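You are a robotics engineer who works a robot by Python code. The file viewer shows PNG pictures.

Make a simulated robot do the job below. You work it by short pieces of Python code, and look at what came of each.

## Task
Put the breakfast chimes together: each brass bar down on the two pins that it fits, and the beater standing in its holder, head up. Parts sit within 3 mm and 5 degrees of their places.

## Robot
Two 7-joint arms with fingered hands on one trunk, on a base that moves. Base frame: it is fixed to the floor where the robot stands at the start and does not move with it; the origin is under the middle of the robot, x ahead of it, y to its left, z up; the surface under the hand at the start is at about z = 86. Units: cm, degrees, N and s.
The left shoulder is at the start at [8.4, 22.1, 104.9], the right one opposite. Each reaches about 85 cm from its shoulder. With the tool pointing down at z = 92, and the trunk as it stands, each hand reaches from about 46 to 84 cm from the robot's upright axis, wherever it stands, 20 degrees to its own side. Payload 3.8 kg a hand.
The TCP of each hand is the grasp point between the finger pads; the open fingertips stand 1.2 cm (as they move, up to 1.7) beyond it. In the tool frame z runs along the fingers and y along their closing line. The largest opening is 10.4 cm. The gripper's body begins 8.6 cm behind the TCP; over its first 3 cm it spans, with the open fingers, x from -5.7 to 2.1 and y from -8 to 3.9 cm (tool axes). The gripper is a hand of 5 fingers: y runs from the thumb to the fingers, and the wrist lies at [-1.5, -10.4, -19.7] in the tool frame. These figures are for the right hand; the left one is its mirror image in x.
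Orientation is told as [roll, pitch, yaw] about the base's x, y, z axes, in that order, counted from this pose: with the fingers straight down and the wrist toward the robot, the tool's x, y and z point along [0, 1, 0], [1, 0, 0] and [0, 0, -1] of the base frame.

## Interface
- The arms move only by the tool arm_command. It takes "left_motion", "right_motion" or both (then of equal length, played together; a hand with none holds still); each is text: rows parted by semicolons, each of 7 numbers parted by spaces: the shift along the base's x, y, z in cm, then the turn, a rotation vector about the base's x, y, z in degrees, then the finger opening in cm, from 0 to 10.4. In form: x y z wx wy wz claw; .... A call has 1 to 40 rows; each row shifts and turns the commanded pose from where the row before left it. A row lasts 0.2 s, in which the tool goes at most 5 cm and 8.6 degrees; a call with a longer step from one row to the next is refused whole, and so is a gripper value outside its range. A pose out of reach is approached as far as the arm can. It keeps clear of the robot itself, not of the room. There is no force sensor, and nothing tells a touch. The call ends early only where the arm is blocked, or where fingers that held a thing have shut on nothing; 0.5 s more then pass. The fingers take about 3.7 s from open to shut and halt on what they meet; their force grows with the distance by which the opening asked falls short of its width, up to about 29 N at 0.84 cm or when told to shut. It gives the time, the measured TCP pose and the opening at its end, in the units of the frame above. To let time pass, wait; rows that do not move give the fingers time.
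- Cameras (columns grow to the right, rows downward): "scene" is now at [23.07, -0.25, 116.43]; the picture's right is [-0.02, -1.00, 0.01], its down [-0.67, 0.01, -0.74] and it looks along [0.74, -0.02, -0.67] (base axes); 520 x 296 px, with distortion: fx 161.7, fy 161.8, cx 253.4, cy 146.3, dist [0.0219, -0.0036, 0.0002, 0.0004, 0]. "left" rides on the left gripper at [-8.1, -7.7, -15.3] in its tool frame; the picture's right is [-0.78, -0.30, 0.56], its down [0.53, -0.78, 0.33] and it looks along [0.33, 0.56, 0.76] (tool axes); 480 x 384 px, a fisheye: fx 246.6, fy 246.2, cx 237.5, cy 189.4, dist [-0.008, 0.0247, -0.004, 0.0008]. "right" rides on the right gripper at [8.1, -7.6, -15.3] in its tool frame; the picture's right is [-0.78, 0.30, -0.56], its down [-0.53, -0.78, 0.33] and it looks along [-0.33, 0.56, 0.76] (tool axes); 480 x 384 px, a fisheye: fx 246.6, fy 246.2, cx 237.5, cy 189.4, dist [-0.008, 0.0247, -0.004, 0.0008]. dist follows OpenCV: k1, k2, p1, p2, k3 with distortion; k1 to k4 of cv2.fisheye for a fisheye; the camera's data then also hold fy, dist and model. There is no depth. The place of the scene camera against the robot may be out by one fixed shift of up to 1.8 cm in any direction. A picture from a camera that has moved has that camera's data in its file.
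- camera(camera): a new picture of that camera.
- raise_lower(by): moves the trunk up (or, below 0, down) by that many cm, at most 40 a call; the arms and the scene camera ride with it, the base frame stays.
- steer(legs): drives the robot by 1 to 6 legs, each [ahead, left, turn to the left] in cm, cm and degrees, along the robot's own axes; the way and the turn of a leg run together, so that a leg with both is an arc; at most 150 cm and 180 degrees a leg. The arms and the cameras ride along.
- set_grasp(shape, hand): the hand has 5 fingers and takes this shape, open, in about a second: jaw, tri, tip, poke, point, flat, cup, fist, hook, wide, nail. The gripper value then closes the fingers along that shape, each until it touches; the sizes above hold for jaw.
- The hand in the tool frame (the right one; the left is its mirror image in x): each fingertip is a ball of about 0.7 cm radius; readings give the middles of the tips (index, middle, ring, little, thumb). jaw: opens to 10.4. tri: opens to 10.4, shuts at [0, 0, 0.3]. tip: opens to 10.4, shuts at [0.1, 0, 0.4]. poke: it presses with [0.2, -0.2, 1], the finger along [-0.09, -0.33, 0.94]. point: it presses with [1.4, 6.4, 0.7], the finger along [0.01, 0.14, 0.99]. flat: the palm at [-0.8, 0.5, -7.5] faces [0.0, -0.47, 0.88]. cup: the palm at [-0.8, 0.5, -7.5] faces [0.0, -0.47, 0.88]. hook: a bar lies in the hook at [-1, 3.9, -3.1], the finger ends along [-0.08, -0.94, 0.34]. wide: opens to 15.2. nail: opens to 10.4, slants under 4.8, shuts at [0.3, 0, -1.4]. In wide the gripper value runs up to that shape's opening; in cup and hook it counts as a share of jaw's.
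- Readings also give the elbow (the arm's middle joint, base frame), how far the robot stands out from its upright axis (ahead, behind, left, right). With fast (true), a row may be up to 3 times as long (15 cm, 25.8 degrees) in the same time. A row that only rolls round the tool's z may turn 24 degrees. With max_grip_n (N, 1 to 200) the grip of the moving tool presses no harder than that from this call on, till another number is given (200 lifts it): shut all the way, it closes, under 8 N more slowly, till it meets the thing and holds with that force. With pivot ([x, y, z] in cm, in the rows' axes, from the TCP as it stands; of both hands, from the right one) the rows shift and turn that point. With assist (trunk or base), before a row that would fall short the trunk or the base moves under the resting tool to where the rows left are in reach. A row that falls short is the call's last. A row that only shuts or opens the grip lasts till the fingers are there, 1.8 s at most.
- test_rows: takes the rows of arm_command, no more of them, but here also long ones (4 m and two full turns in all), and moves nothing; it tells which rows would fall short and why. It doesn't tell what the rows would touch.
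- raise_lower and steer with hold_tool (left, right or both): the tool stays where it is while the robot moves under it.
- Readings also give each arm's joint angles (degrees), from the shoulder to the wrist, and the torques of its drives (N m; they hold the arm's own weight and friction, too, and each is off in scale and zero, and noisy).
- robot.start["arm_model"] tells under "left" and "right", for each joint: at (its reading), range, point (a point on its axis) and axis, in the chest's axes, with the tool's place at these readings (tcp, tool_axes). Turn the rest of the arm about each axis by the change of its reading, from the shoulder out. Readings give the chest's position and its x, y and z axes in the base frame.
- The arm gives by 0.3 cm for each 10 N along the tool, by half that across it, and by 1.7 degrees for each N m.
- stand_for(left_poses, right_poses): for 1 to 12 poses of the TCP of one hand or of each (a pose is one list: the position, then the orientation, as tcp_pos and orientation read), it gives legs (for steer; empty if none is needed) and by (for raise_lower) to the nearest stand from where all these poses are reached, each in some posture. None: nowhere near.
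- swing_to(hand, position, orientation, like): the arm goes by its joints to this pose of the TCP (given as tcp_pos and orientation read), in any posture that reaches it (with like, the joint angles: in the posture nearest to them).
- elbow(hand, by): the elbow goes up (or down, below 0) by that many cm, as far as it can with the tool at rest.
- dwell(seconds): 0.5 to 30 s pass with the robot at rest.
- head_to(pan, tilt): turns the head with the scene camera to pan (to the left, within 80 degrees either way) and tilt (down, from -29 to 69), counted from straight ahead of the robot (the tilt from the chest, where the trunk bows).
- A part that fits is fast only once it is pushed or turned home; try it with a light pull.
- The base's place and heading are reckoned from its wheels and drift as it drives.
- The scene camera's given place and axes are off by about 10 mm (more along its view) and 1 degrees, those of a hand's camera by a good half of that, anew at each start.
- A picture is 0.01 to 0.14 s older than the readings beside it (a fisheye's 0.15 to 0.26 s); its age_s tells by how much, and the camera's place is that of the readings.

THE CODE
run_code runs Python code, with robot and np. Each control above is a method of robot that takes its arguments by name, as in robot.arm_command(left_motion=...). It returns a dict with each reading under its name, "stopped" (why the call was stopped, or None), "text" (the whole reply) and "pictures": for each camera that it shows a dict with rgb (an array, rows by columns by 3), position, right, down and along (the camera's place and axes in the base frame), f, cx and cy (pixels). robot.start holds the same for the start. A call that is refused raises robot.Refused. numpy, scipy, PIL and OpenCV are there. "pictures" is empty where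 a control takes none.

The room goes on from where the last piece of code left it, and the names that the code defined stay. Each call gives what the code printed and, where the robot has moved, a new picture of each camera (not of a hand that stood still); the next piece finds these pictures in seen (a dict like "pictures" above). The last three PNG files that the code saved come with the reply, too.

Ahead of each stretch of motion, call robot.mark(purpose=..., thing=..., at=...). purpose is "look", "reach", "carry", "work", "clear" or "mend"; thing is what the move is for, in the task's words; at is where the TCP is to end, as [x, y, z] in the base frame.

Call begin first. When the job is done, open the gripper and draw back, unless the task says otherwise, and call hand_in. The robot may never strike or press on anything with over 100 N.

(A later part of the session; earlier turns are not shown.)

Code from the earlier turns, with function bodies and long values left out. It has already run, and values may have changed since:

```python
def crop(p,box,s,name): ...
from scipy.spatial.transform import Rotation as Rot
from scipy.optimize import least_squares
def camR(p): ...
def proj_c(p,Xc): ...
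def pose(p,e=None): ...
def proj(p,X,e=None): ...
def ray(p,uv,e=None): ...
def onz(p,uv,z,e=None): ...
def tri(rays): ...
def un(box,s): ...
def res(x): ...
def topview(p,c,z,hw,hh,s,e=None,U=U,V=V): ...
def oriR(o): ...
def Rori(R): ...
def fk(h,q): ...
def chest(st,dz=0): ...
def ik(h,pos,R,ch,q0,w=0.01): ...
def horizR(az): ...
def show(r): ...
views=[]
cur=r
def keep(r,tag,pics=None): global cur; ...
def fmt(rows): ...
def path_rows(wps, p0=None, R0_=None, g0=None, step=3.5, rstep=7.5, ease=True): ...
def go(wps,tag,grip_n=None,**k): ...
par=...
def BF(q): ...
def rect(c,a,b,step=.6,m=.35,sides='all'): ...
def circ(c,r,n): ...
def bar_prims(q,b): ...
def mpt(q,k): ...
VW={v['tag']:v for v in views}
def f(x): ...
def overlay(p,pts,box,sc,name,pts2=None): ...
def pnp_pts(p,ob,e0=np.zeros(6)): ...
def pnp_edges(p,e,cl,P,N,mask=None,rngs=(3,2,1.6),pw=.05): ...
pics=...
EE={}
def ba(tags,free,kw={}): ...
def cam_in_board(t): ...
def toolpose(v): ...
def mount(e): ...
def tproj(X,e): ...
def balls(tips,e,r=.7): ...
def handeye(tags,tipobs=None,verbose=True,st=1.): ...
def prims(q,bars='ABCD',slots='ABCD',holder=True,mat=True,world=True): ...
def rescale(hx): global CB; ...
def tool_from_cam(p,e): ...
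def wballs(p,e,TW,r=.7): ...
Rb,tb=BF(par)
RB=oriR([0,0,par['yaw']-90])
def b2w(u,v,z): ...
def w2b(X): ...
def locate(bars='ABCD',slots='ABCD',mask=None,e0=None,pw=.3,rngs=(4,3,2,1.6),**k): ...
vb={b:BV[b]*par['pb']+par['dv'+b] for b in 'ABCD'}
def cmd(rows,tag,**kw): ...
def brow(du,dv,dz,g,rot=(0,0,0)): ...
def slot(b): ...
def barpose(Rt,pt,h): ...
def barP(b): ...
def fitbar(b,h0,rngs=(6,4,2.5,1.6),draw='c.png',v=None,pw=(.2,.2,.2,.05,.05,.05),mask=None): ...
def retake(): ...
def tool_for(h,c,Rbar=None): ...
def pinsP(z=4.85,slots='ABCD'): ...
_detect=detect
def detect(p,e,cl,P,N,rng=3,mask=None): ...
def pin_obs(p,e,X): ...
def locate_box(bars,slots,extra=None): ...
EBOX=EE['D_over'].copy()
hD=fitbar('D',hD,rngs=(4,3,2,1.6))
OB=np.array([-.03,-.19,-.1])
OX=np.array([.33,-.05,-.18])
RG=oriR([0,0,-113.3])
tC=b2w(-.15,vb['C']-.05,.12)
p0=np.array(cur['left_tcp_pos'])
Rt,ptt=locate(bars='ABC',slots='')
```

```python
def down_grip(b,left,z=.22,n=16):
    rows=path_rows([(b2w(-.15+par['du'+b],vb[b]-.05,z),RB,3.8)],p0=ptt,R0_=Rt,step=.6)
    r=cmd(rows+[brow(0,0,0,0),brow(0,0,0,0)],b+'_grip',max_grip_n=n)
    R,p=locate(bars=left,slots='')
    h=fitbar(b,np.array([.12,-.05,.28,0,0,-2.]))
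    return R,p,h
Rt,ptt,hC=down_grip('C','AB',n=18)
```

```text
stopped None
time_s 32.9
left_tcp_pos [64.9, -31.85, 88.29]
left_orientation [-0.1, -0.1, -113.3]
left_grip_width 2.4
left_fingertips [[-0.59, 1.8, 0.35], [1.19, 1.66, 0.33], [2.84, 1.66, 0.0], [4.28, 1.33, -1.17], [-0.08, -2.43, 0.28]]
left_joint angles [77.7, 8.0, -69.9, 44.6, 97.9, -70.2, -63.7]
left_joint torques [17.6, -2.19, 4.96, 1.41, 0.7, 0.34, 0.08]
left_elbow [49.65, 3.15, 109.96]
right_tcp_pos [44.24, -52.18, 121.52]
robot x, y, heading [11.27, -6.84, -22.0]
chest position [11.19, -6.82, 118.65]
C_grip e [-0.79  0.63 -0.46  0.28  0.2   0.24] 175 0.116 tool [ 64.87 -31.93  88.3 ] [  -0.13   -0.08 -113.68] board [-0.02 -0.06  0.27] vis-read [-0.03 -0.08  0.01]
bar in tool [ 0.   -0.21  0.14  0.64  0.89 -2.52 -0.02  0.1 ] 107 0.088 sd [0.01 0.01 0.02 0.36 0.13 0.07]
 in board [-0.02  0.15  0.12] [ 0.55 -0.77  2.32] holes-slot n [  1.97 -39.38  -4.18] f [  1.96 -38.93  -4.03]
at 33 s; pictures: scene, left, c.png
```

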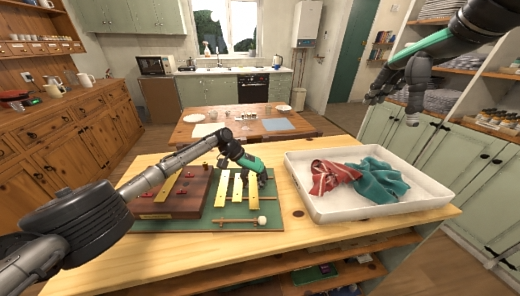

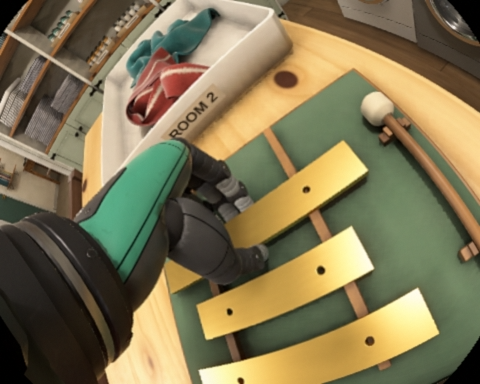

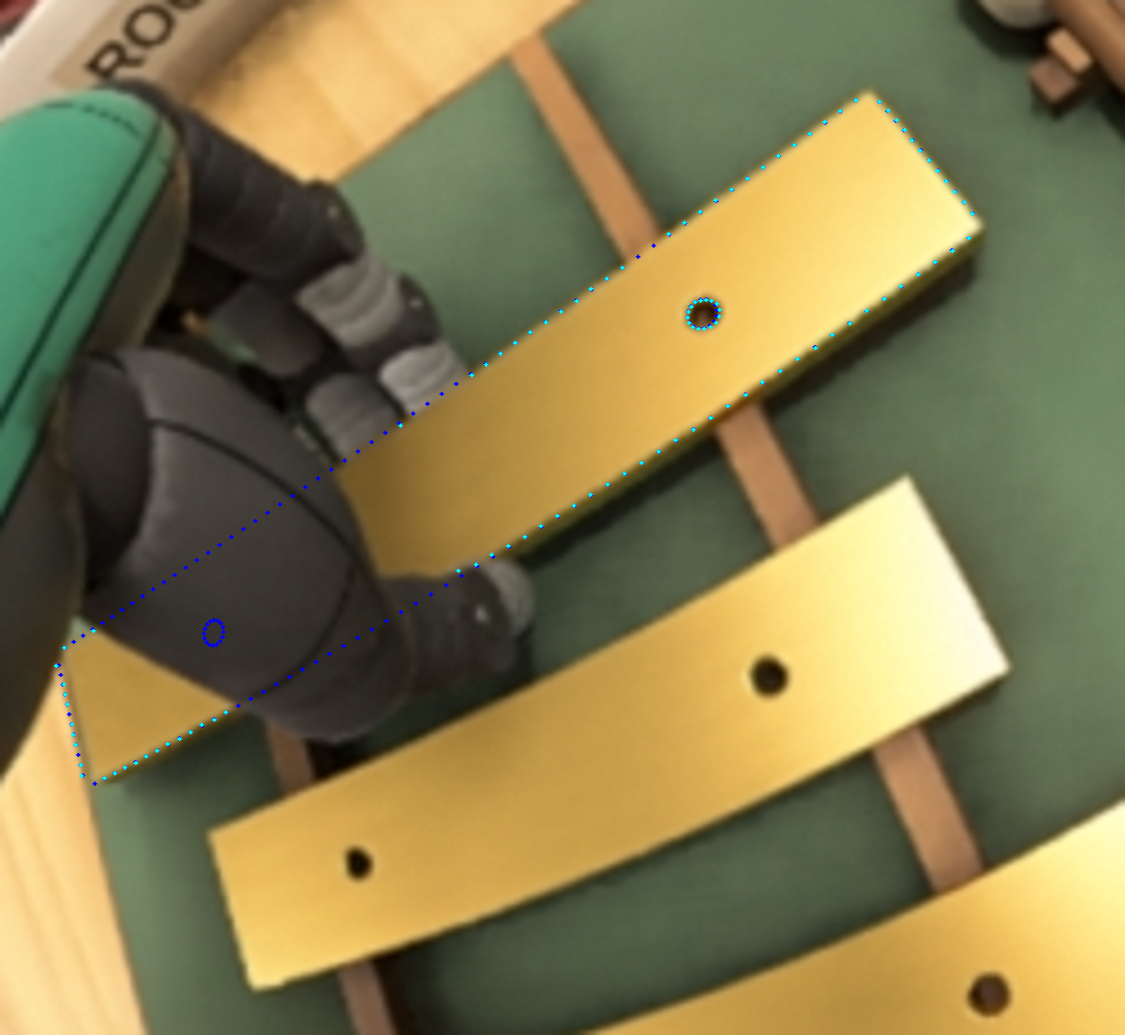

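```python
def carry(b,h,dz=2.2):
    robot.mark(purpose='carry',thing={'C':'longest brass bar','B':'shortest brass bar','A':'last brass bar'}[b],at=[float(a) for a in b2w(*slot(b))])
    p0=np.array(cur['left_tcp_pos']);R0c=oriR(cur['left_orientation'])
    pB,R2=tool_for(h,slot(b)+[0,0,dz]);R2=Rot.from_euler('xyz',[.35,0,.4],degrees=True).as_matrix()@R2
    v0=vb[b];v1=slot(b)[1]
    w=[(p0+[0,0,1.5],R0c,0,.9),(b2w(-.4,v0+.6,6)-OB,R0c,0,2.3),(b2w(-.9,min(v0+6,13.5),8.7)-OB,R2,0,2.8),(b2w(-2,max(v1-4,22.3),8.6)-OX,R2,0,3.5),(pB-OX,R2,0,1.6)]
    return go(w,b+'_over')
def placed(bs):
    o=[]
    for b in bs:
        c,P_,N_=bar_prims(par,b)[0];Rz=Rot.from_euler('z',PL[b][3],degrees=True).as_matrix()
        o.append((np.array([c]*len(P_)),(P_@Rz.T+PL[b][:3])@Rb.T+tb,N_@Rz.T@Rb.T))
    return [np.concatenate([x[i] for x in o]) for i in range(3)]
PL={'D':np.array([-1.98,28.75,4.2,0])}
r=carry('C',np.array([0,-.17,.2,.5,.8,-2.1]),2.3)
Rt,ptt=locate_box('AB','AB',placed('D'));hC=fitbar('C',hC)
def ov(t,bars,slots,pl,name='a.png',box=(160,60,440,340)):
    p=pics[t];e=EE[t];cl,P,N=prims(par,bars,slots)
    pads=np.concatenate([rect(w2b(x),par['pl']/2,par['pw']/2,(3,7),m=0)[0] for x in pinsP(3.65,slots)])@Rb.T+tb if slots else np.zeros((0,3))
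    overlay(p,proj(p,np.r_[P,placed(pl)[1],pads],e),box,4.2,name,proj(p,pinsP(4.9),e))
ov('C_over','AB','ABC','D')
```

```text
18 rows
stopped None
time_s 36.8
left_tcp_pos [78.28, 4.77, 95.07]
left_orientation [-0.9, -0.3, -114.8]
left_grip_width 2.36
left_fingertips [[-0.59, 1.8, 0.35], [1.19, 1.66, 0.33], [2.84, 1.66, 0.0], [4.28, 1.33, -1.17], [-0.04, -2.44, 0.24]]
left_joint angles [83.4, 38.5, -60.5, 32.0, 103.3, -100.3, -97.7]
left_joint torques [19.21, 0.6, 4.62, 2.43, 1.14, -0.2, 0.05]
left_elbow [51.7, 18.15, 114.09]
right_tcp_pos [44.29, -52.07, 121.37]
robot x, y, heading [11.26, -6.84, -22.0]
chest position [11.18, -6.73, 118.77]
C_over e [-1.2   0.89 -0.43  0.55  0.2   0.14] {'bar': 81, 'mat': 93, 'hole': 5, 'disc': 27} tool in board [-1.88 38.74  7.13] [  -1.1    -0.43 -115.24] vis-read [ 0.34 -0.37  0.1 ]
 pins [0 2] [[0.23, -0.59], [0.52, -0.14]]
bar in tool [-0.03 -0.17  0.27 -0.2   0.98 -2.28 -0.08  0.13] 106 0.136 sd [0.01 0.03 0.06 0.9  0.16 0.07]
 in board [-1.91 38.9   6.86] [-0.61  0.14  0.52] holes-slot n [ 0.07 -0.45  2.64] f [ 0.07 -0.35  2.62]
at 37 s; pictures: scene, left, c.png, a.png
```

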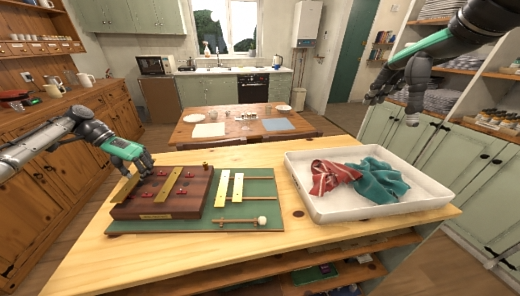

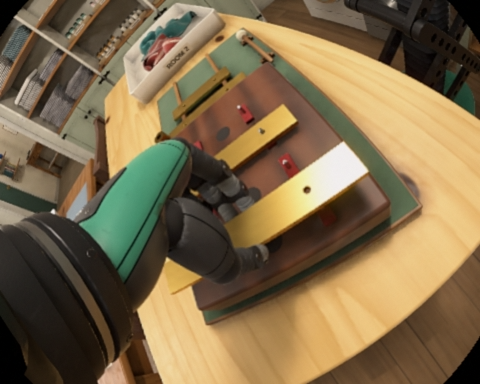

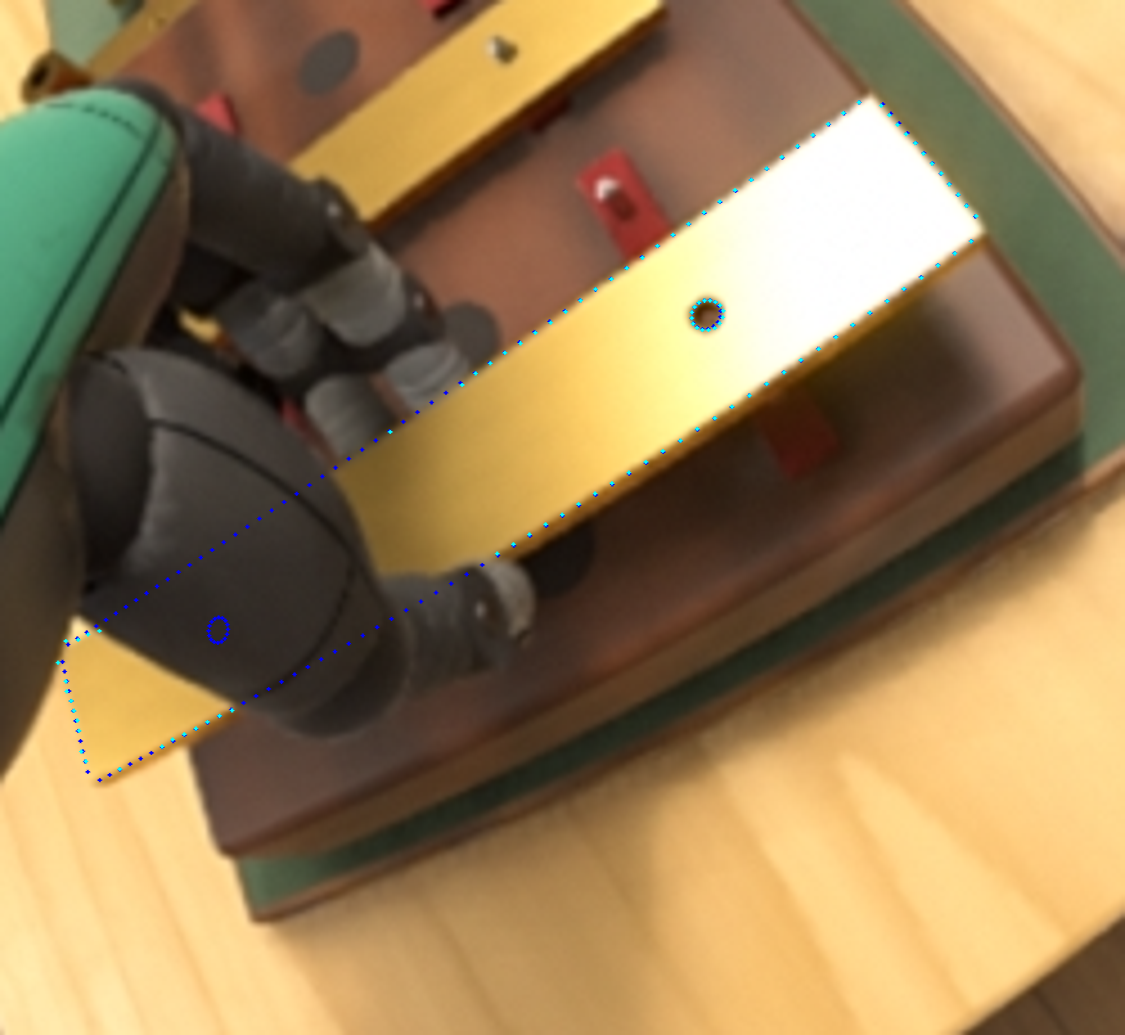

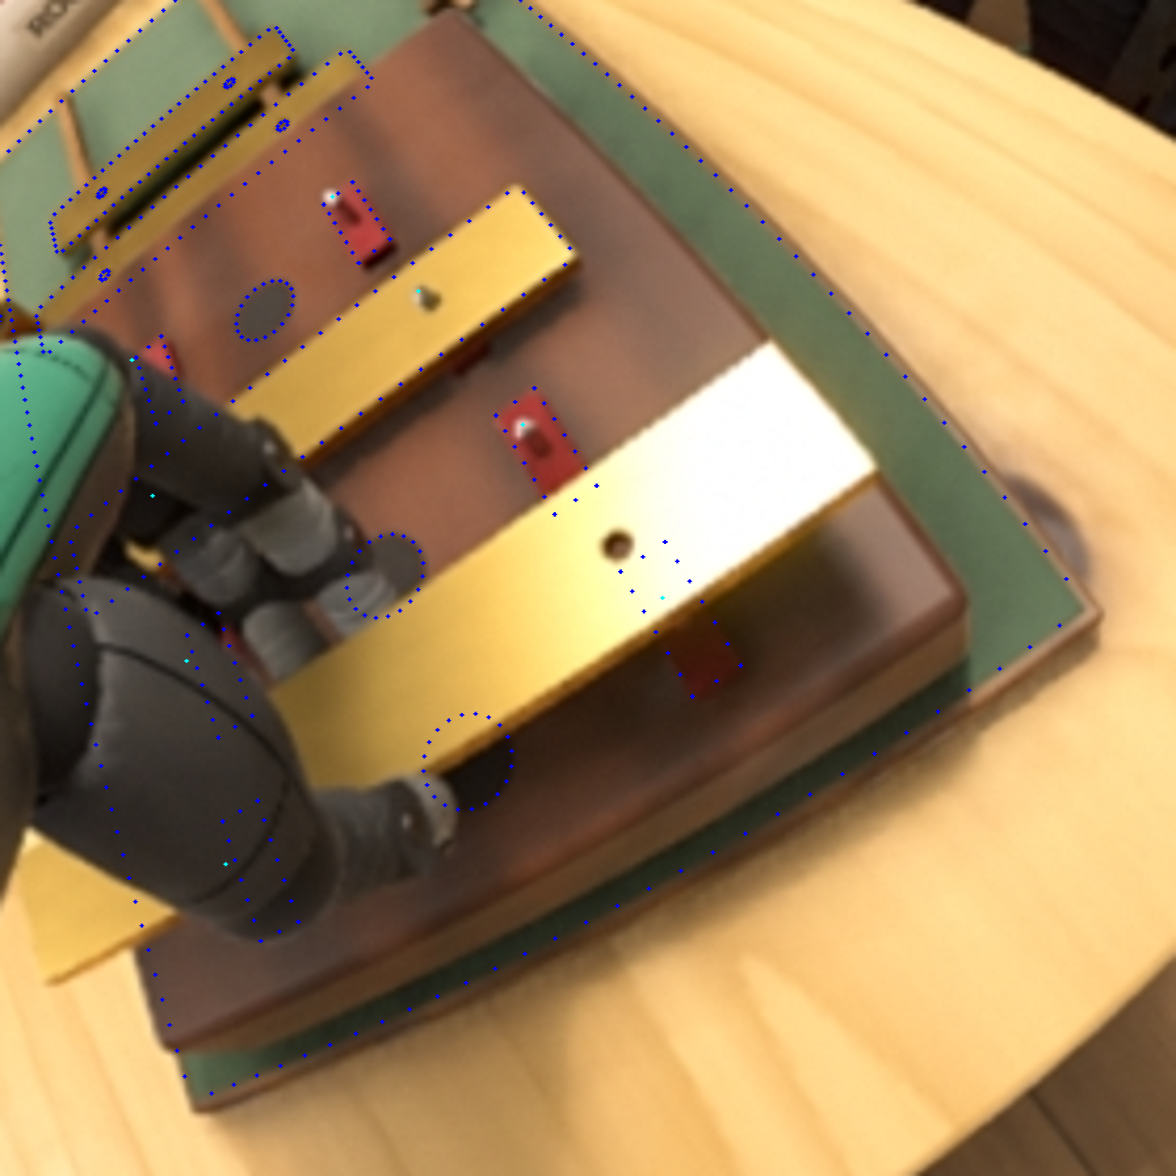

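```python
BIAS=np.array([-.01,-.03,0])
def align(b,h,dz,tag,bars,slots,pl,step=.5):
    global Rt,ptt,EBOX
    EBOX=EE[views[-1]['tag']].copy()
    h=h.copy();h[3]=.3
    pB,R2=tool_for(h,slot(b)+BIAS+[0,0,dz])
    r=go([(pB,R2,0)],tag,p0=ptt,R0_=Rt,step=step)
    Rt,ptt=locate_box(bars,slots,placed(pl));return fitbar(b,h,rngs=(3,2,1.6))
hC=align('C',hC,1.65,'C_o2','B','AB','D')
```

```text
4 rows
stopped None
time_s 37.9
left_tcp_pos [78.42, 5.19, 94.02]
left_orientation [-0.7, 0.2, -115.3]
left_grip_width 2.36
left_fingertips [[-0.59, 1.8, 0.35], [1.19, 1.66, 0.33], [2.84, 1.66, 0.0], [4.28, 1.33, -1.17], [-0.04, -2.44, 0.24]]
left_joint angles [82.4, 38.7, -60.5, 32.0, 102.8, -99.6, -99.2]
left_joint torques [18.69, 1.62, 4.97, 2.36, 1.23, -0.08, 0.04]
left_elbow [51.55, 17.8, 114.03]
right_tcp_pos [44.28, -52.05, 121.39]
robot x, y, heading [11.26, -6.84, -22.0]
chest position [11.17, -6.71, 118.77]
C_o2 e [-0.99  1.16 -0.69  0.56  0.22 -0.02] {'bar': 55, 'mat': 92, 'hole': 2, 'disc': 28} tool in board [-1.98 39.54  5.96] [  -0.85    0.04 -115.74] vis-read [ 0.44 -0.02 -0.03]
 pins [0 2] [[0.37, -0.47], [0.28, -0.32]]
bar in tool [-0.04 -0.22  0.19 -2.52  0.74 -2.2  -0.63  0.05] 108 0.12 sd [0.01 0.02 0.05 0.85 0.14 0.07]
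 in board [-2.01 39.75  5.76] [-2.47  0.15 -0.04] holes-slot n [-0.02  0.45  1.55] f [-0.02  0.44  1.52]
at 38 s; pictures: scene, left, c.png
```

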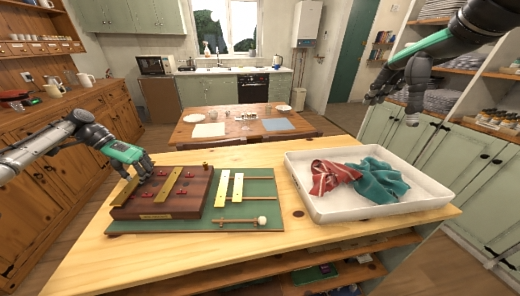

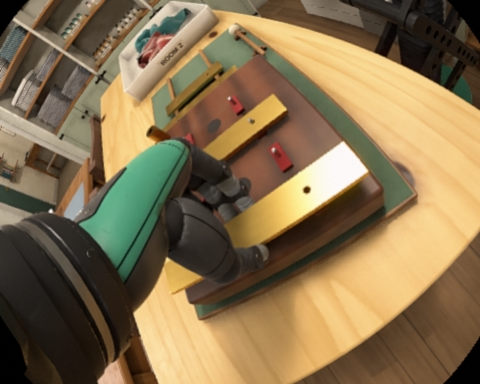

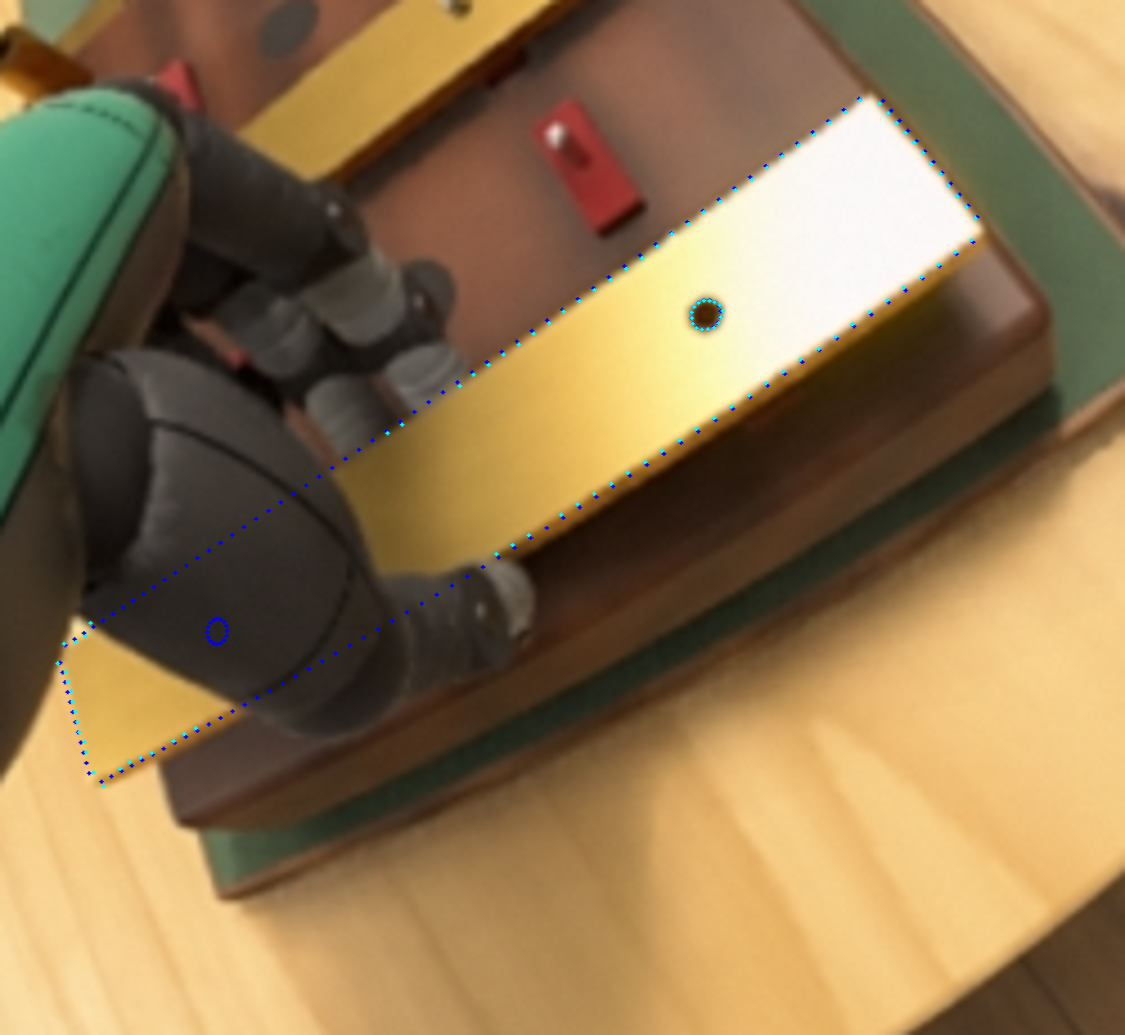

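```python
def fitbar(b,h0,rngs=(6,4,2.5,1.6),draw='c.png',v=None,pw=(.2,.2,.2,.3,.05,.05),mask=None,holes=True):
    v=v or views[-1];p=v['pics']['left'];e=EE[v['tag']];cl,Pb,Nb=barP(b);h=np.r_[h0[:6],0,0];h0=h.copy();h0[3]=.4
    for rg in rngs:
        R,t=barpose(v['Rt'],v['pt'],h);idx,Q,n=detect(p,e,cl,Pb@R.T+t,Nb@R.T,rg,mask)
        if not holes: k=cl[idx]=='bar';idx,Q,n=idx[k],Q[k],n[k]
        def g(h):
            R,t=barpose(v['Rt'],v['pt'],h)
            r=((proj(p,Pb[idx]@R.T+t,e)-Q)*n).sum(1)+np.where(cl[idx]=='bar',h[6],h[7])
            r=r/(1+(r/.25)**2)**.3
            return np.r_[r,(h[:6]-h0[:6])*pw,h[6]*8,h[7]]
        s=least_squares(g,h);h=s.x
    R,t=barpose(v['Rt'],v['pt'],h);hs=par['L'+b]*par['k']/2
    print('bar in tool',h,len(idx),round(np.median(np.abs(s.fun)),3))
    v['dn']=w2b(t-R[:,0]*hs)-slot(b)+[hs,0,0];v['df']=w2b(t+R[:,0]*hs)-slot(b)-[hs,0,0];v['ang']=Rot.from_matrix(Rb.T@R).as_euler('xyz',degrees=True);v['c']=w2b(t)
    print(' in board',v['c'],v['ang'],'holes-slot n',v['dn'],'f',v['df'])
    if draw: overlay(p,proj(p,Pb@R.T+t,e),(150,120,400,350),4.5,draw,Q)
    v['h']=h;return h
hC=fitbar('C',VW['C_over']['h'],rngs=(3,2,1.6),draw=None)
r=cmd([brow(0,-.07,0,0),brow(0,-.1,0,0),brow(0,-.1,0,0),brow(0,-.06,0,0),brow(0,-.03,0,0)],'C_o3')
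Rt,ptt=locate_box('B','AB',placed('D'));hC=fitbar('C',hC,rngs=(3,2,1.6),draw=None)
ov('C_o3','B','ABC','D')
```

```text
bar in tool [-0.01 -0.14  0.32  0.26  0.95 -2.3  -0.01  0.1 ] 108 0.117
 in board [-1.99 39.68  5.64] [ 0.32 -0.12  0.05] holes-slot n [-0.01  0.37  1.4 ] f [-0.01  0.38  1.42]
stopped None
time_s 39.0
left_tcp_pos [78.27, 4.98, 94.11]
left_orientation [-0.5, 0.4, -115.3]
left_grip_width 2.3
left_fingertips [[-0.55, 1.73, 0.44], [1.04, 1.67, 0.39], [2.84, 1.66, 0.0], [4.28, 1.33, -1.17], [-0.04, -2.44, 0.24]]
left_joint angles [82.0, 39.1, -60.2, 33.4, 102.9, -99.3, -98.3]
left_joint torques [18.47, 1.29, 4.81, 1.87, 1.18, -0.13, 0.06]
left_elbow [51.37, 18.34, 114.01]
right_tcp_pos [44.28, -52.08, 121.37]
robot x, y, heading [11.26, -6.84, -22.0]
chest position [11.17, -6.74, 118.77]
C_o3 e [-0.77  1.15 -0.64  0.43  0.16  0.16] {'bar': 57, 'mat': 92, 'hole': 1, 'disc': 28} tool in board [-2.07 39.36  5.87] [  -0.73    0.13 -115.75] vis-read [ 0.43  0.07 -0.21]
 pins [0 2] [[0.87, -1.17], [0.06, -0.73]]
bar in tool [-0.02 -0.15  0.34  0.01  0.91 -1.75 -0.    0.21] 108 0.105
 in board [-2.09 39.51  5.53] [ 0.15 -0.18 -0.51] holes-slot n [-0.1   0.26  1.28] f [-0.1   0.16  1.32]
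at 39 s; pictures: scene, a.png
```

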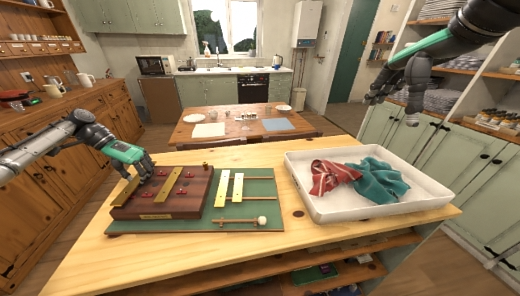

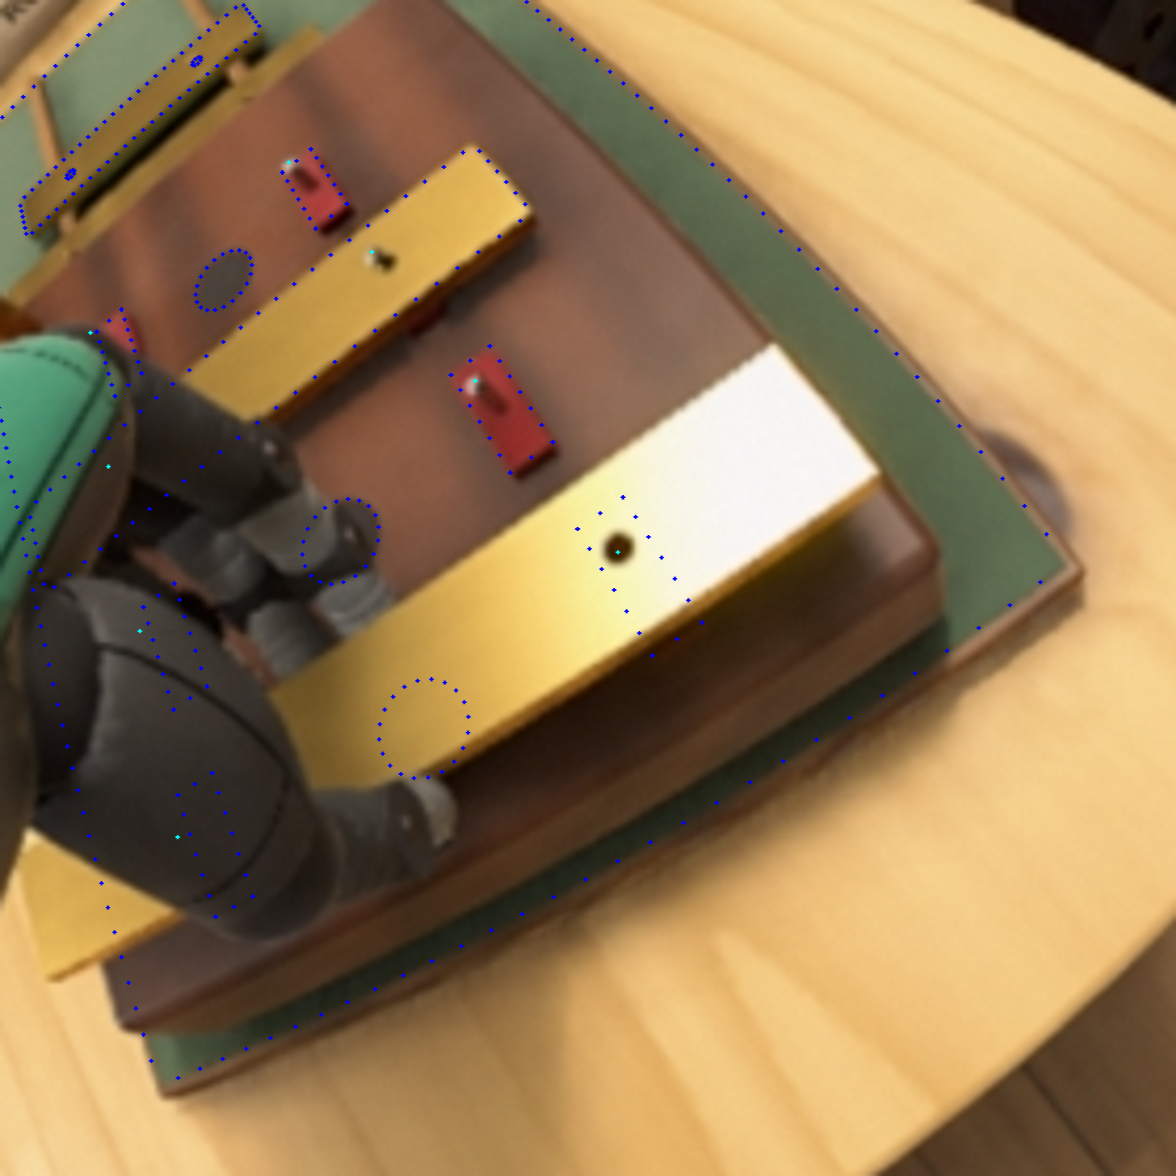

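```python
r=cmd([brow(0,0,.12,0),brow(.04,-.06,.1,0),brow(.04,-.06,0,0),brow(0,-.02,0,0)],'C_o4')
Rt,ptt=locate_box('B','AB',placed('D'));hC=fitbar('C',hC,rngs=(3,2,1.6),draw=None)
```

```text
stopped None
time_s 40.1
left_tcp_pos [78.19, 4.75, 94.26]
left_orientation [-0.5, 0.3, -115.4]
left_grip_width 2.3
left_fingertips [[-0.55, 1.73, 0.44], [1.04, 1.67, 0.39], [2.84, 1.66, 0.0], [4.28, 1.33, -1.17], [-0.04, -2.44, 0.24]]
left_joint angles [82.0, 39.1, -60.1, 33.7, 102.9, -99.3, -98.0]
left_joint torques [19.13, 0.82, 4.74, 1.84, 1.14, -0.15, 0.05]
left_elbow [51.37, 18.34, 114.01]
right_tcp_pos [44.28, -52.07, 121.38]
robot x, y, heading [11.26, -6.84, -22.0]
chest position [11.17, -6.73, 118.77]
C_o4 e [-0.89  1.11 -0.63  0.53  0.26  0.11] {'bar': 60, 'mat': 94, 'hole': 2, 'disc': 28} tool in board [-2.04 39.14  6.1 ] [  -0.73    0.14 -115.76] vis-read [ 0.46  0.08 -0.13]
 pins [0 2] [[0.7, -0.88], [0.69, -1.01]]
bar in tool [-0.01 -0.16  0.32 -0.06  0.73 -1.58  0.    0.17] 106 0.104
 in board [-2.05 39.3   5.77] [ 0.09 -0.01 -0.69] holes-slot n [-0.06  0.07  1.54] f [-0.06 -0.07  1.54]
at 40 s; pictures: scene
```

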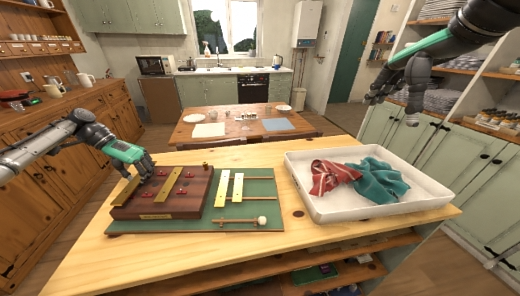

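```python
r=cmd([brow(.02,-.01,-.03,0,(0,0,.2)),brow(.02,-.01,-.03,0,(0,0,.25)),brow(.01,0,-.03,0,(0,0,.2))],'C_o5')
Rt,ptt=locate_box('B','AB',placed('D'));hC=fitbar('C',hC,rngs=(3,2,1.6),draw=None)
v=views[-1]
if max(np.linalg.norm((v['dn']-BIAS)[:2]),np.linalg.norm((v['df']-BIAS)[:2]))<.11:
    r=cmd([brow(0,0,-.15,0),brow(0,0,-.25,0),brow(0,0,-.25,0),brow(0,0,-.2,0)],'C_o6')
    Rt,ptt=locate_box('B','AB',placed('D'));hC=fitbar('C',hC,rngs=(4,3,2,1.6))
```

```text
stopped None
time_s 40.9
left_tcp_pos [78.31, 4.66, 94.14]
left_orientation [-0.5, 0.3, -114.9]
left_grip_width 2.3
left_fingertips [[-0.55, 1.73, 0.44], [1.04, 1.67, 0.39], [2.84, 1.66, 0.0], [4.28, 1.33, -1.17], [-0.04, -2.44, 0.24]]
left_joint angles [82.0, 39.0, -60.1, 33.7, 102.9, -99.0, -97.5]
left_joint torques [18.34, 1.84, 4.97, 2.38, 1.22, -0.05, 0.09]
left_elbow [51.37, 18.34, 114.01]
right_tcp_pos [44.28, -52.07, 121.37]
robot x, y, heading [11.26, -6.84, -22.0]
chest position [11.17, -6.74, 118.77]
C_o5 e [-0.87  1.24 -0.71  0.79  0.37  0.46] {'bar': 52, 'mat': 94, 'hole': 3, 'disc': 28} tool in board [-1.94 39.06  6.07] [  -0.69    0.17 -115.77] vis-read [ 0.39  0.06 -0.04]
 pins [0 2] [[0.44, -0.75], [0.41, -0.92]]
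bar in tool [-0.01 -0.16  0.33  0.32  0.79 -1.64 -0.    0.2 ] 104 0.079
 in board [-1.95 39.21  5.74] [ 0.49 -0.11 -0.64] holes-slot n [ 0.04 -0.03  1.5 ] f [ 0.03 -0.15  1.52]
at 41 s; pictures: scene
```

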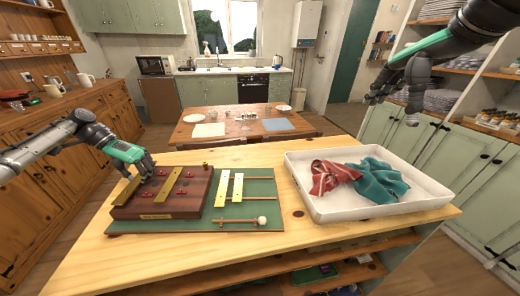

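```python
r=cmd([brow(-.02,.02,-.03,0,(0,0,.25)),brow(-.02,.03,-.03,0,(0,0,.25))],'C_o5b')
Rt,ptt=locate_box('B','AB',placed('D'));hC=fitbar('C',hC,rngs=(3,2,1.6),draw=None)
v=views[-1]
if max(np.linalg.norm((v['dn']-BIAS)[:2]),np.linalg.norm((v['df']-BIAS)[:2]))<.13:
    r=cmd([brow(0,0,-.15,0),brow(0,0,-.25,0),brow(0,0,-.25,0),brow(0,0,-.25,0)],'C_o6')
    Rt,ptt=locate_box('B','AB',placed('D'));hC=fitbar('C',hC,rngs=(4,3,2,1.6))
```

```text
stopped None
time_s 41.5
left_tcp_pos [78.29, 4.77, 94.11]
left_orientation [-0.5, 0.4, -114.3]
left_grip_width 2.3
left_fingertips [[-0.55, 1.73, 0.44], [1.04, 1.67, 0.39], [2.84, 1.66, 0.0], [4.28, 1.33, -1.17], [-0.04, -2.44, 0.24]]
left_joint angles [81.6, 39.6, -59.9, 34.6, 103.0, -98.6, -96.7]
left_joint torques [18.38, 1.31, 5.17, 2.79, 1.26, -0.06, 0.09]
left_elbow [51.37, 18.74, 113.82]
right_tcp_pos [44.28, -52.08, 121.37]
robot x, y, heading [11.26, -6.84, -22.0]
chest position [11.17, -6.74, 118.77]
C_o5b e [-1.09  1.31 -0.46  0.9   0.23  0.67] {'bar': 57, 'mat': 93, 'hole': 0, 'disc': 28} tool in board [-1.89 39.08  6.01] [  -0.73    0.13 -115.3 ] vis-read [ 0.46 -0.05 -0.07]
 pins [0 2] [[0.67, -1.03], [0.17, -0.82]]
bar in tool [-0.01 -0.16  0.32  0.26  0.67 -1.56 -0.    0.18] 107 0.063
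 in board [-1.91 39.24  5.69] [ 0.4   0.05 -0.24] holes-slot n [ 0.08 -0.04  1.47] f [ 0.08 -0.09  1.46]
stopped None
time_s 42.6
left_tcp_pos [78.22, 4.87, 93.23]
left_orientation [-0.4, 0.2, -114.4]
left_grip_width 2.27
left_fingertips [[-0.55, 1.73, 0.44], [1.09, 1.71, 0.43], [2.57, 1.64, 0.01], [4.28, 1.33, -1.17], [-0.04, -2.44, 0.24]]
left_joint angles [80.7, 39.3, -59.7, 34.1, 102.9, -98.0, -97.7]
left_joint torques [18.59, 1.91, 4.7, 2.01, 1.07, -0.31, 0.12]
left_elbow [51.72, 18.64, 113.28]
right_tcp_pos [44.28, -52.08, 121.37]
robot x, y, heading [11.26, -6.84, -22.0]
chest position [11.17, -6.74, 118.77]
C_o6 e [-0.95  1.17 -0.84  0.5   0.16  0.21] {'bar': 49, 'mat': 93, 'hole': 3, 'disc': 28} tool in board [-1.98 39.12  5.22] [  -0.64    0.11 -114.85] vis-read [ 0.47 -0.08  0.03]
 pins [0 2 3] [[0.16, -0.2], [0.36, -0.79], [-0.06, -0.1]]
bar in tool [-0.41 -0.22  0.31  0.91  6.96 -3.88 -0.   -0.04] 41 0.084
 in board [-2.38 39.35  4.91] [ 0.83 -6.35  2.46] holes-slot n [-0.36 -0.19  0.07] f [-0.44  0.28  1.3 ]
at 43 s; pictures: scene, left, c.png
```

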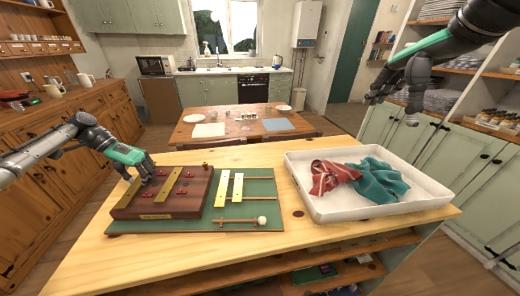

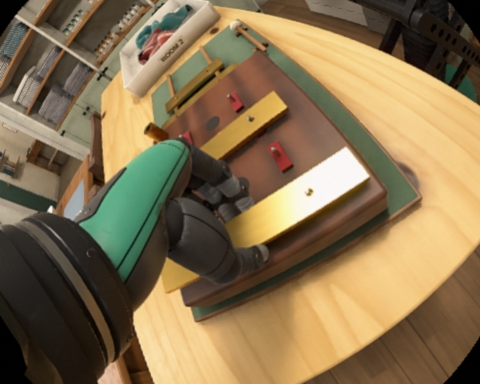

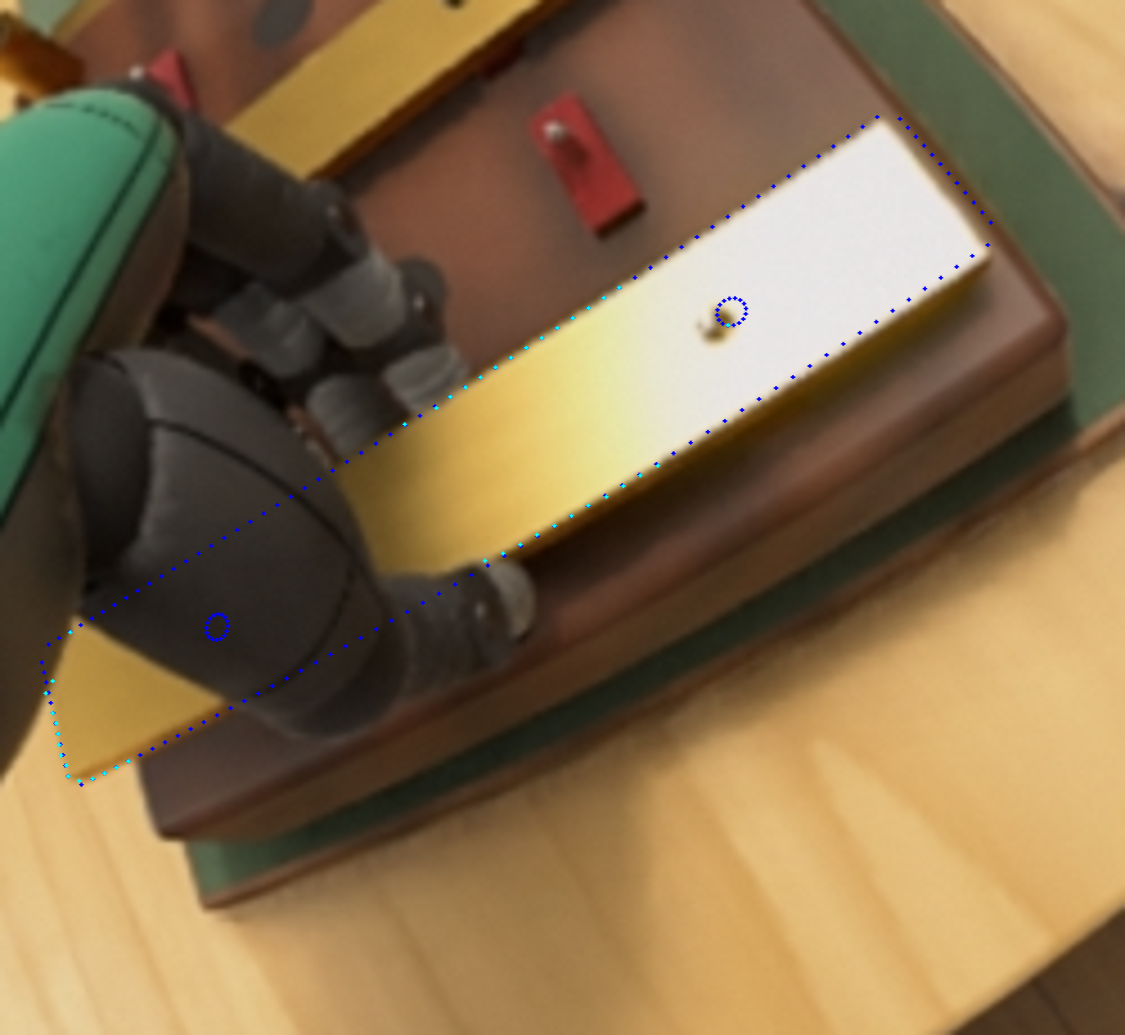

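```python
import inspect,types
co=_detect.__code__
_detect=types.FunctionType(co.replace(co_consts=tuple(205 if c==240 else c for c in co.co_consts)),_detect.__globals__,'_detect',_detect.__defaults__)
Rt,ptt=locate_box('B','AB',placed('D'))
h=VW['C_o5b']['h'].copy();h[4]=5
hC=fitbar('C',h,rngs=(5,3,2,1.6),holes=False)
crop(views[-1]['pics']['scene'],(100,150,200,215),11,'a.png')
ov('C_o6','B','ABC','D','b.png')
```

```text
C_o6 e [-0.95  1.17 -0.84  0.5   0.16  0.21] {'bar': 49, 'mat': 93, 'hole': 3, 'disc': 28} tool in board [-1.98 39.12  5.22] [  -0.64    0.11 -114.85] vis-read [ 0.47 -0.08  0.03]
 pins [0 2 3] [[0.16, -0.2], [0.36, -0.79], [-0.06, -0.1]]
bar in tool [ 0.01 -0.21  0.27  1.16  4.31 -1.65 -0.    0.  ] 84 0.107
 in board [-1.97 39.33  4.95] [ 1.23 -3.69  0.24] holes-slot n [ 0.03 -0.    0.36] f [0.   0.05 1.08]
at 43 s; pictures: c.png, a.png, b.png
```

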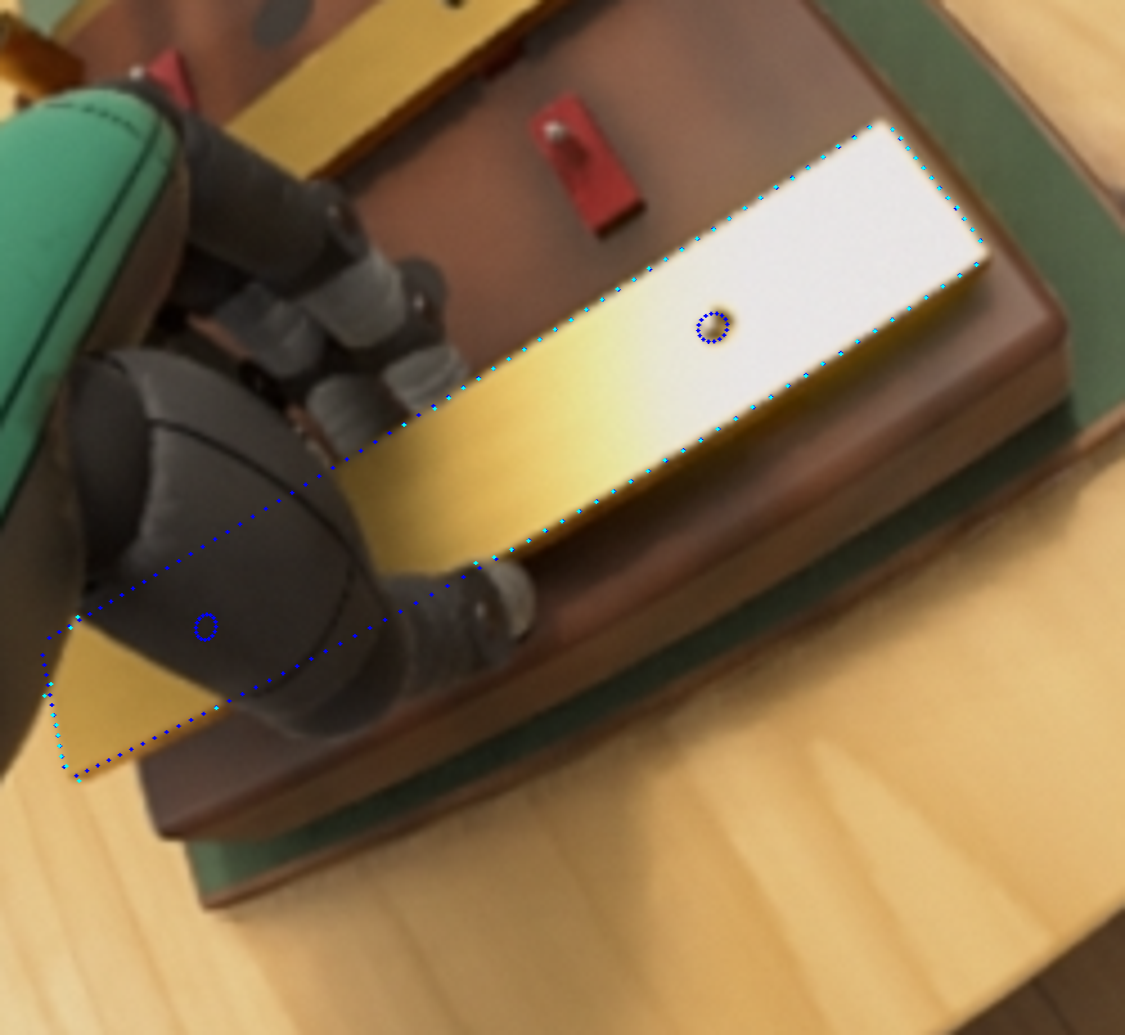

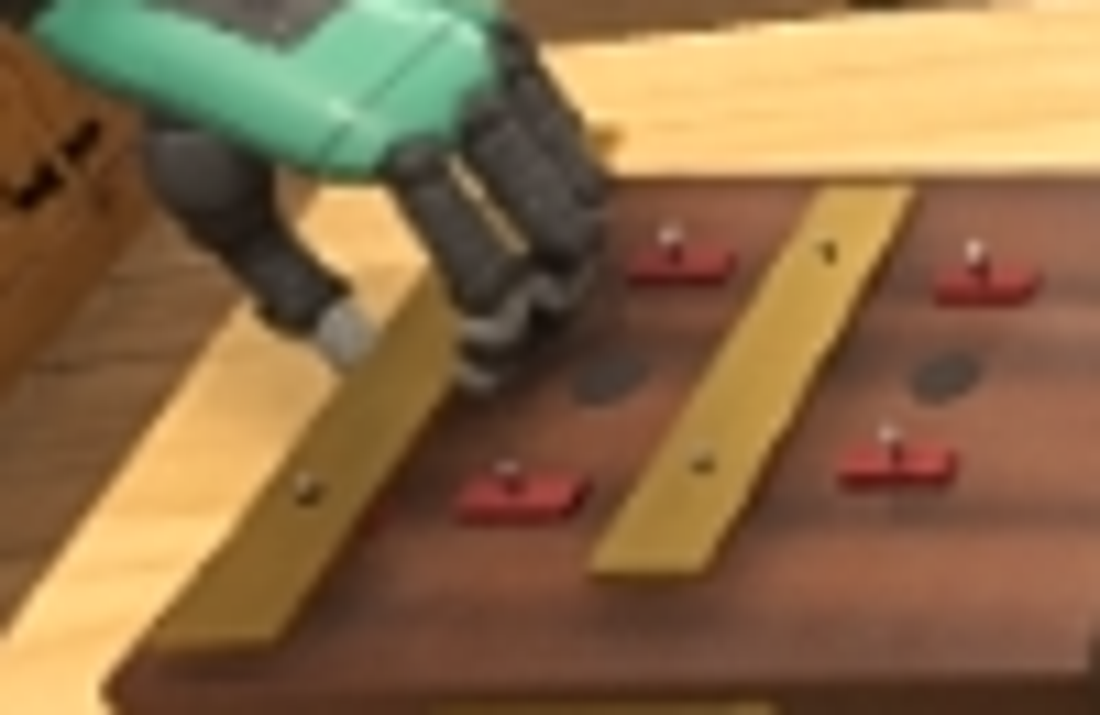

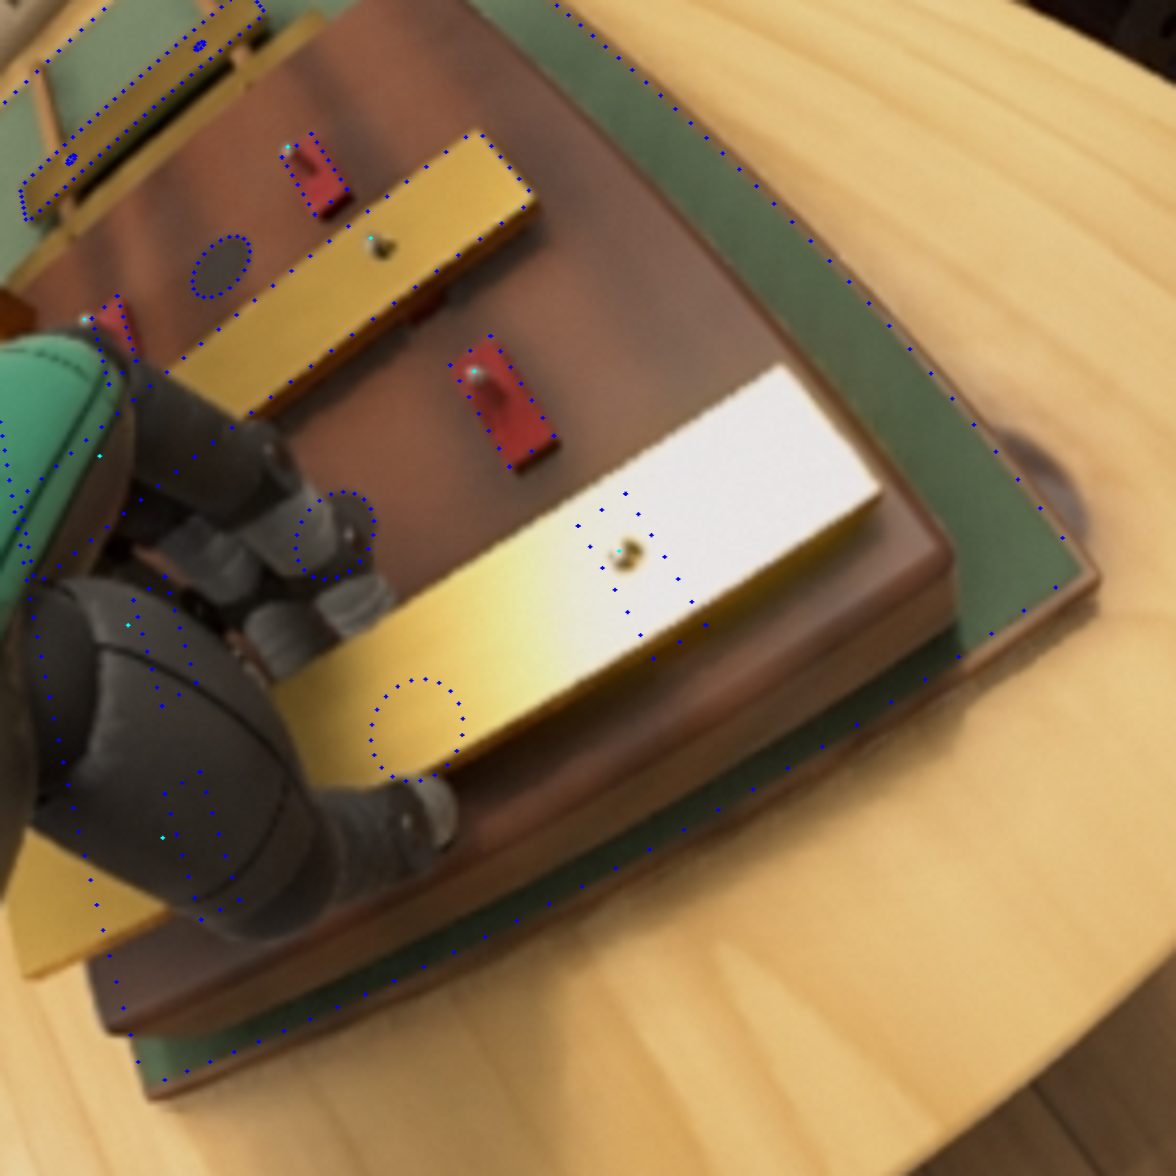

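```python
r=cmd([brow(-.005,-.025,0,0,(0,0,-.25)) for i in range(4)],'C_o7')
Rt,ptt=locate_box('B','AB',placed('D'))
def fitbar_multi(b,h,pitches=(.7,2.5,4.3),**k):
    import io,contextlib
    best=None;v=views[-1];p=v['pics']['left'];cl,Pb,Nb=barP(b)
    for a in pitches:
        hh=h.copy();hh[4]=a
        with contextlib.redirect_stdout(io.StringIO()): hh=fitbar(b,hh,rngs=(4,3,2,1.6),draw=None,holes=False)
        R,t=barpose(v['Rt'],v['pt'],hh);idx,Q,n=detect(p,EE[v['tag']],cl,Pb@R.T+t,Nb@R.T,1.6)
        sc=(np.abs(((proj(p,Pb[idx]@R.T+t,EE[v['tag']])-Q)*n).sum(1))<.35).sum()
        if best is None or sc>best[0]: best=(sc,hh)
    return fitbar(b,best[1],rngs=(2,1.6),holes=False,**k)
hC=fitbar_multi('C',hC)
```

```text
stopped None
time_s 44.0
left_tcp_pos [78.18, 4.86, 93.27]
left_orientation [-0.5, 0.1, -115.3]
left_grip_width 2.27
left_fingertips [[-0.55, 1.73, 0.44], [1.09, 1.71, 0.43], [2.57, 1.64, 0.01], [4.28, 1.33, -1.17], [-0.04, -2.44, 0.24]]
left_joint angles [81.2, 38.6, -59.9, 32.8, 102.6, -98.7, -98.9]
left_joint torques [18.4, 1.64, 4.9, 2.26, 1.21, -0.4, 0.13]
left_elbow [51.5, 18.49, 113.6]
right_tcp_pos [44.29, -52.08, 121.37]
robot x, y, heading [11.26, -6.84, -22.0]
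chest position [11.17, -6.74, 118.77]
C_o7 e [-0.72  1.24 -0.81  0.58  0.17  0.21] {'bar': 59, 'mat': 93, 'hole': 0, 'disc': 27} tool in board [-1.98 39.18  4.99] [  -0.77    0.04 -115.86] vis-read [ 0.53 -0.01 -0.24]
 pins [0 2] [[0.73, -1.73], [0.31, -0.83]]
bar in tool [-0.   -0.21  0.27  0.79  2.54 -1.99 -0.    0.  ] 97 0.097
 in board [-1.98 39.39  4.73] [ 0.81 -1.79 -0.4 ] holes-slot n [0.01 0.12 0.32] f [0.   0.04 0.67]
at 44 s; pictures: scene, c.png
```

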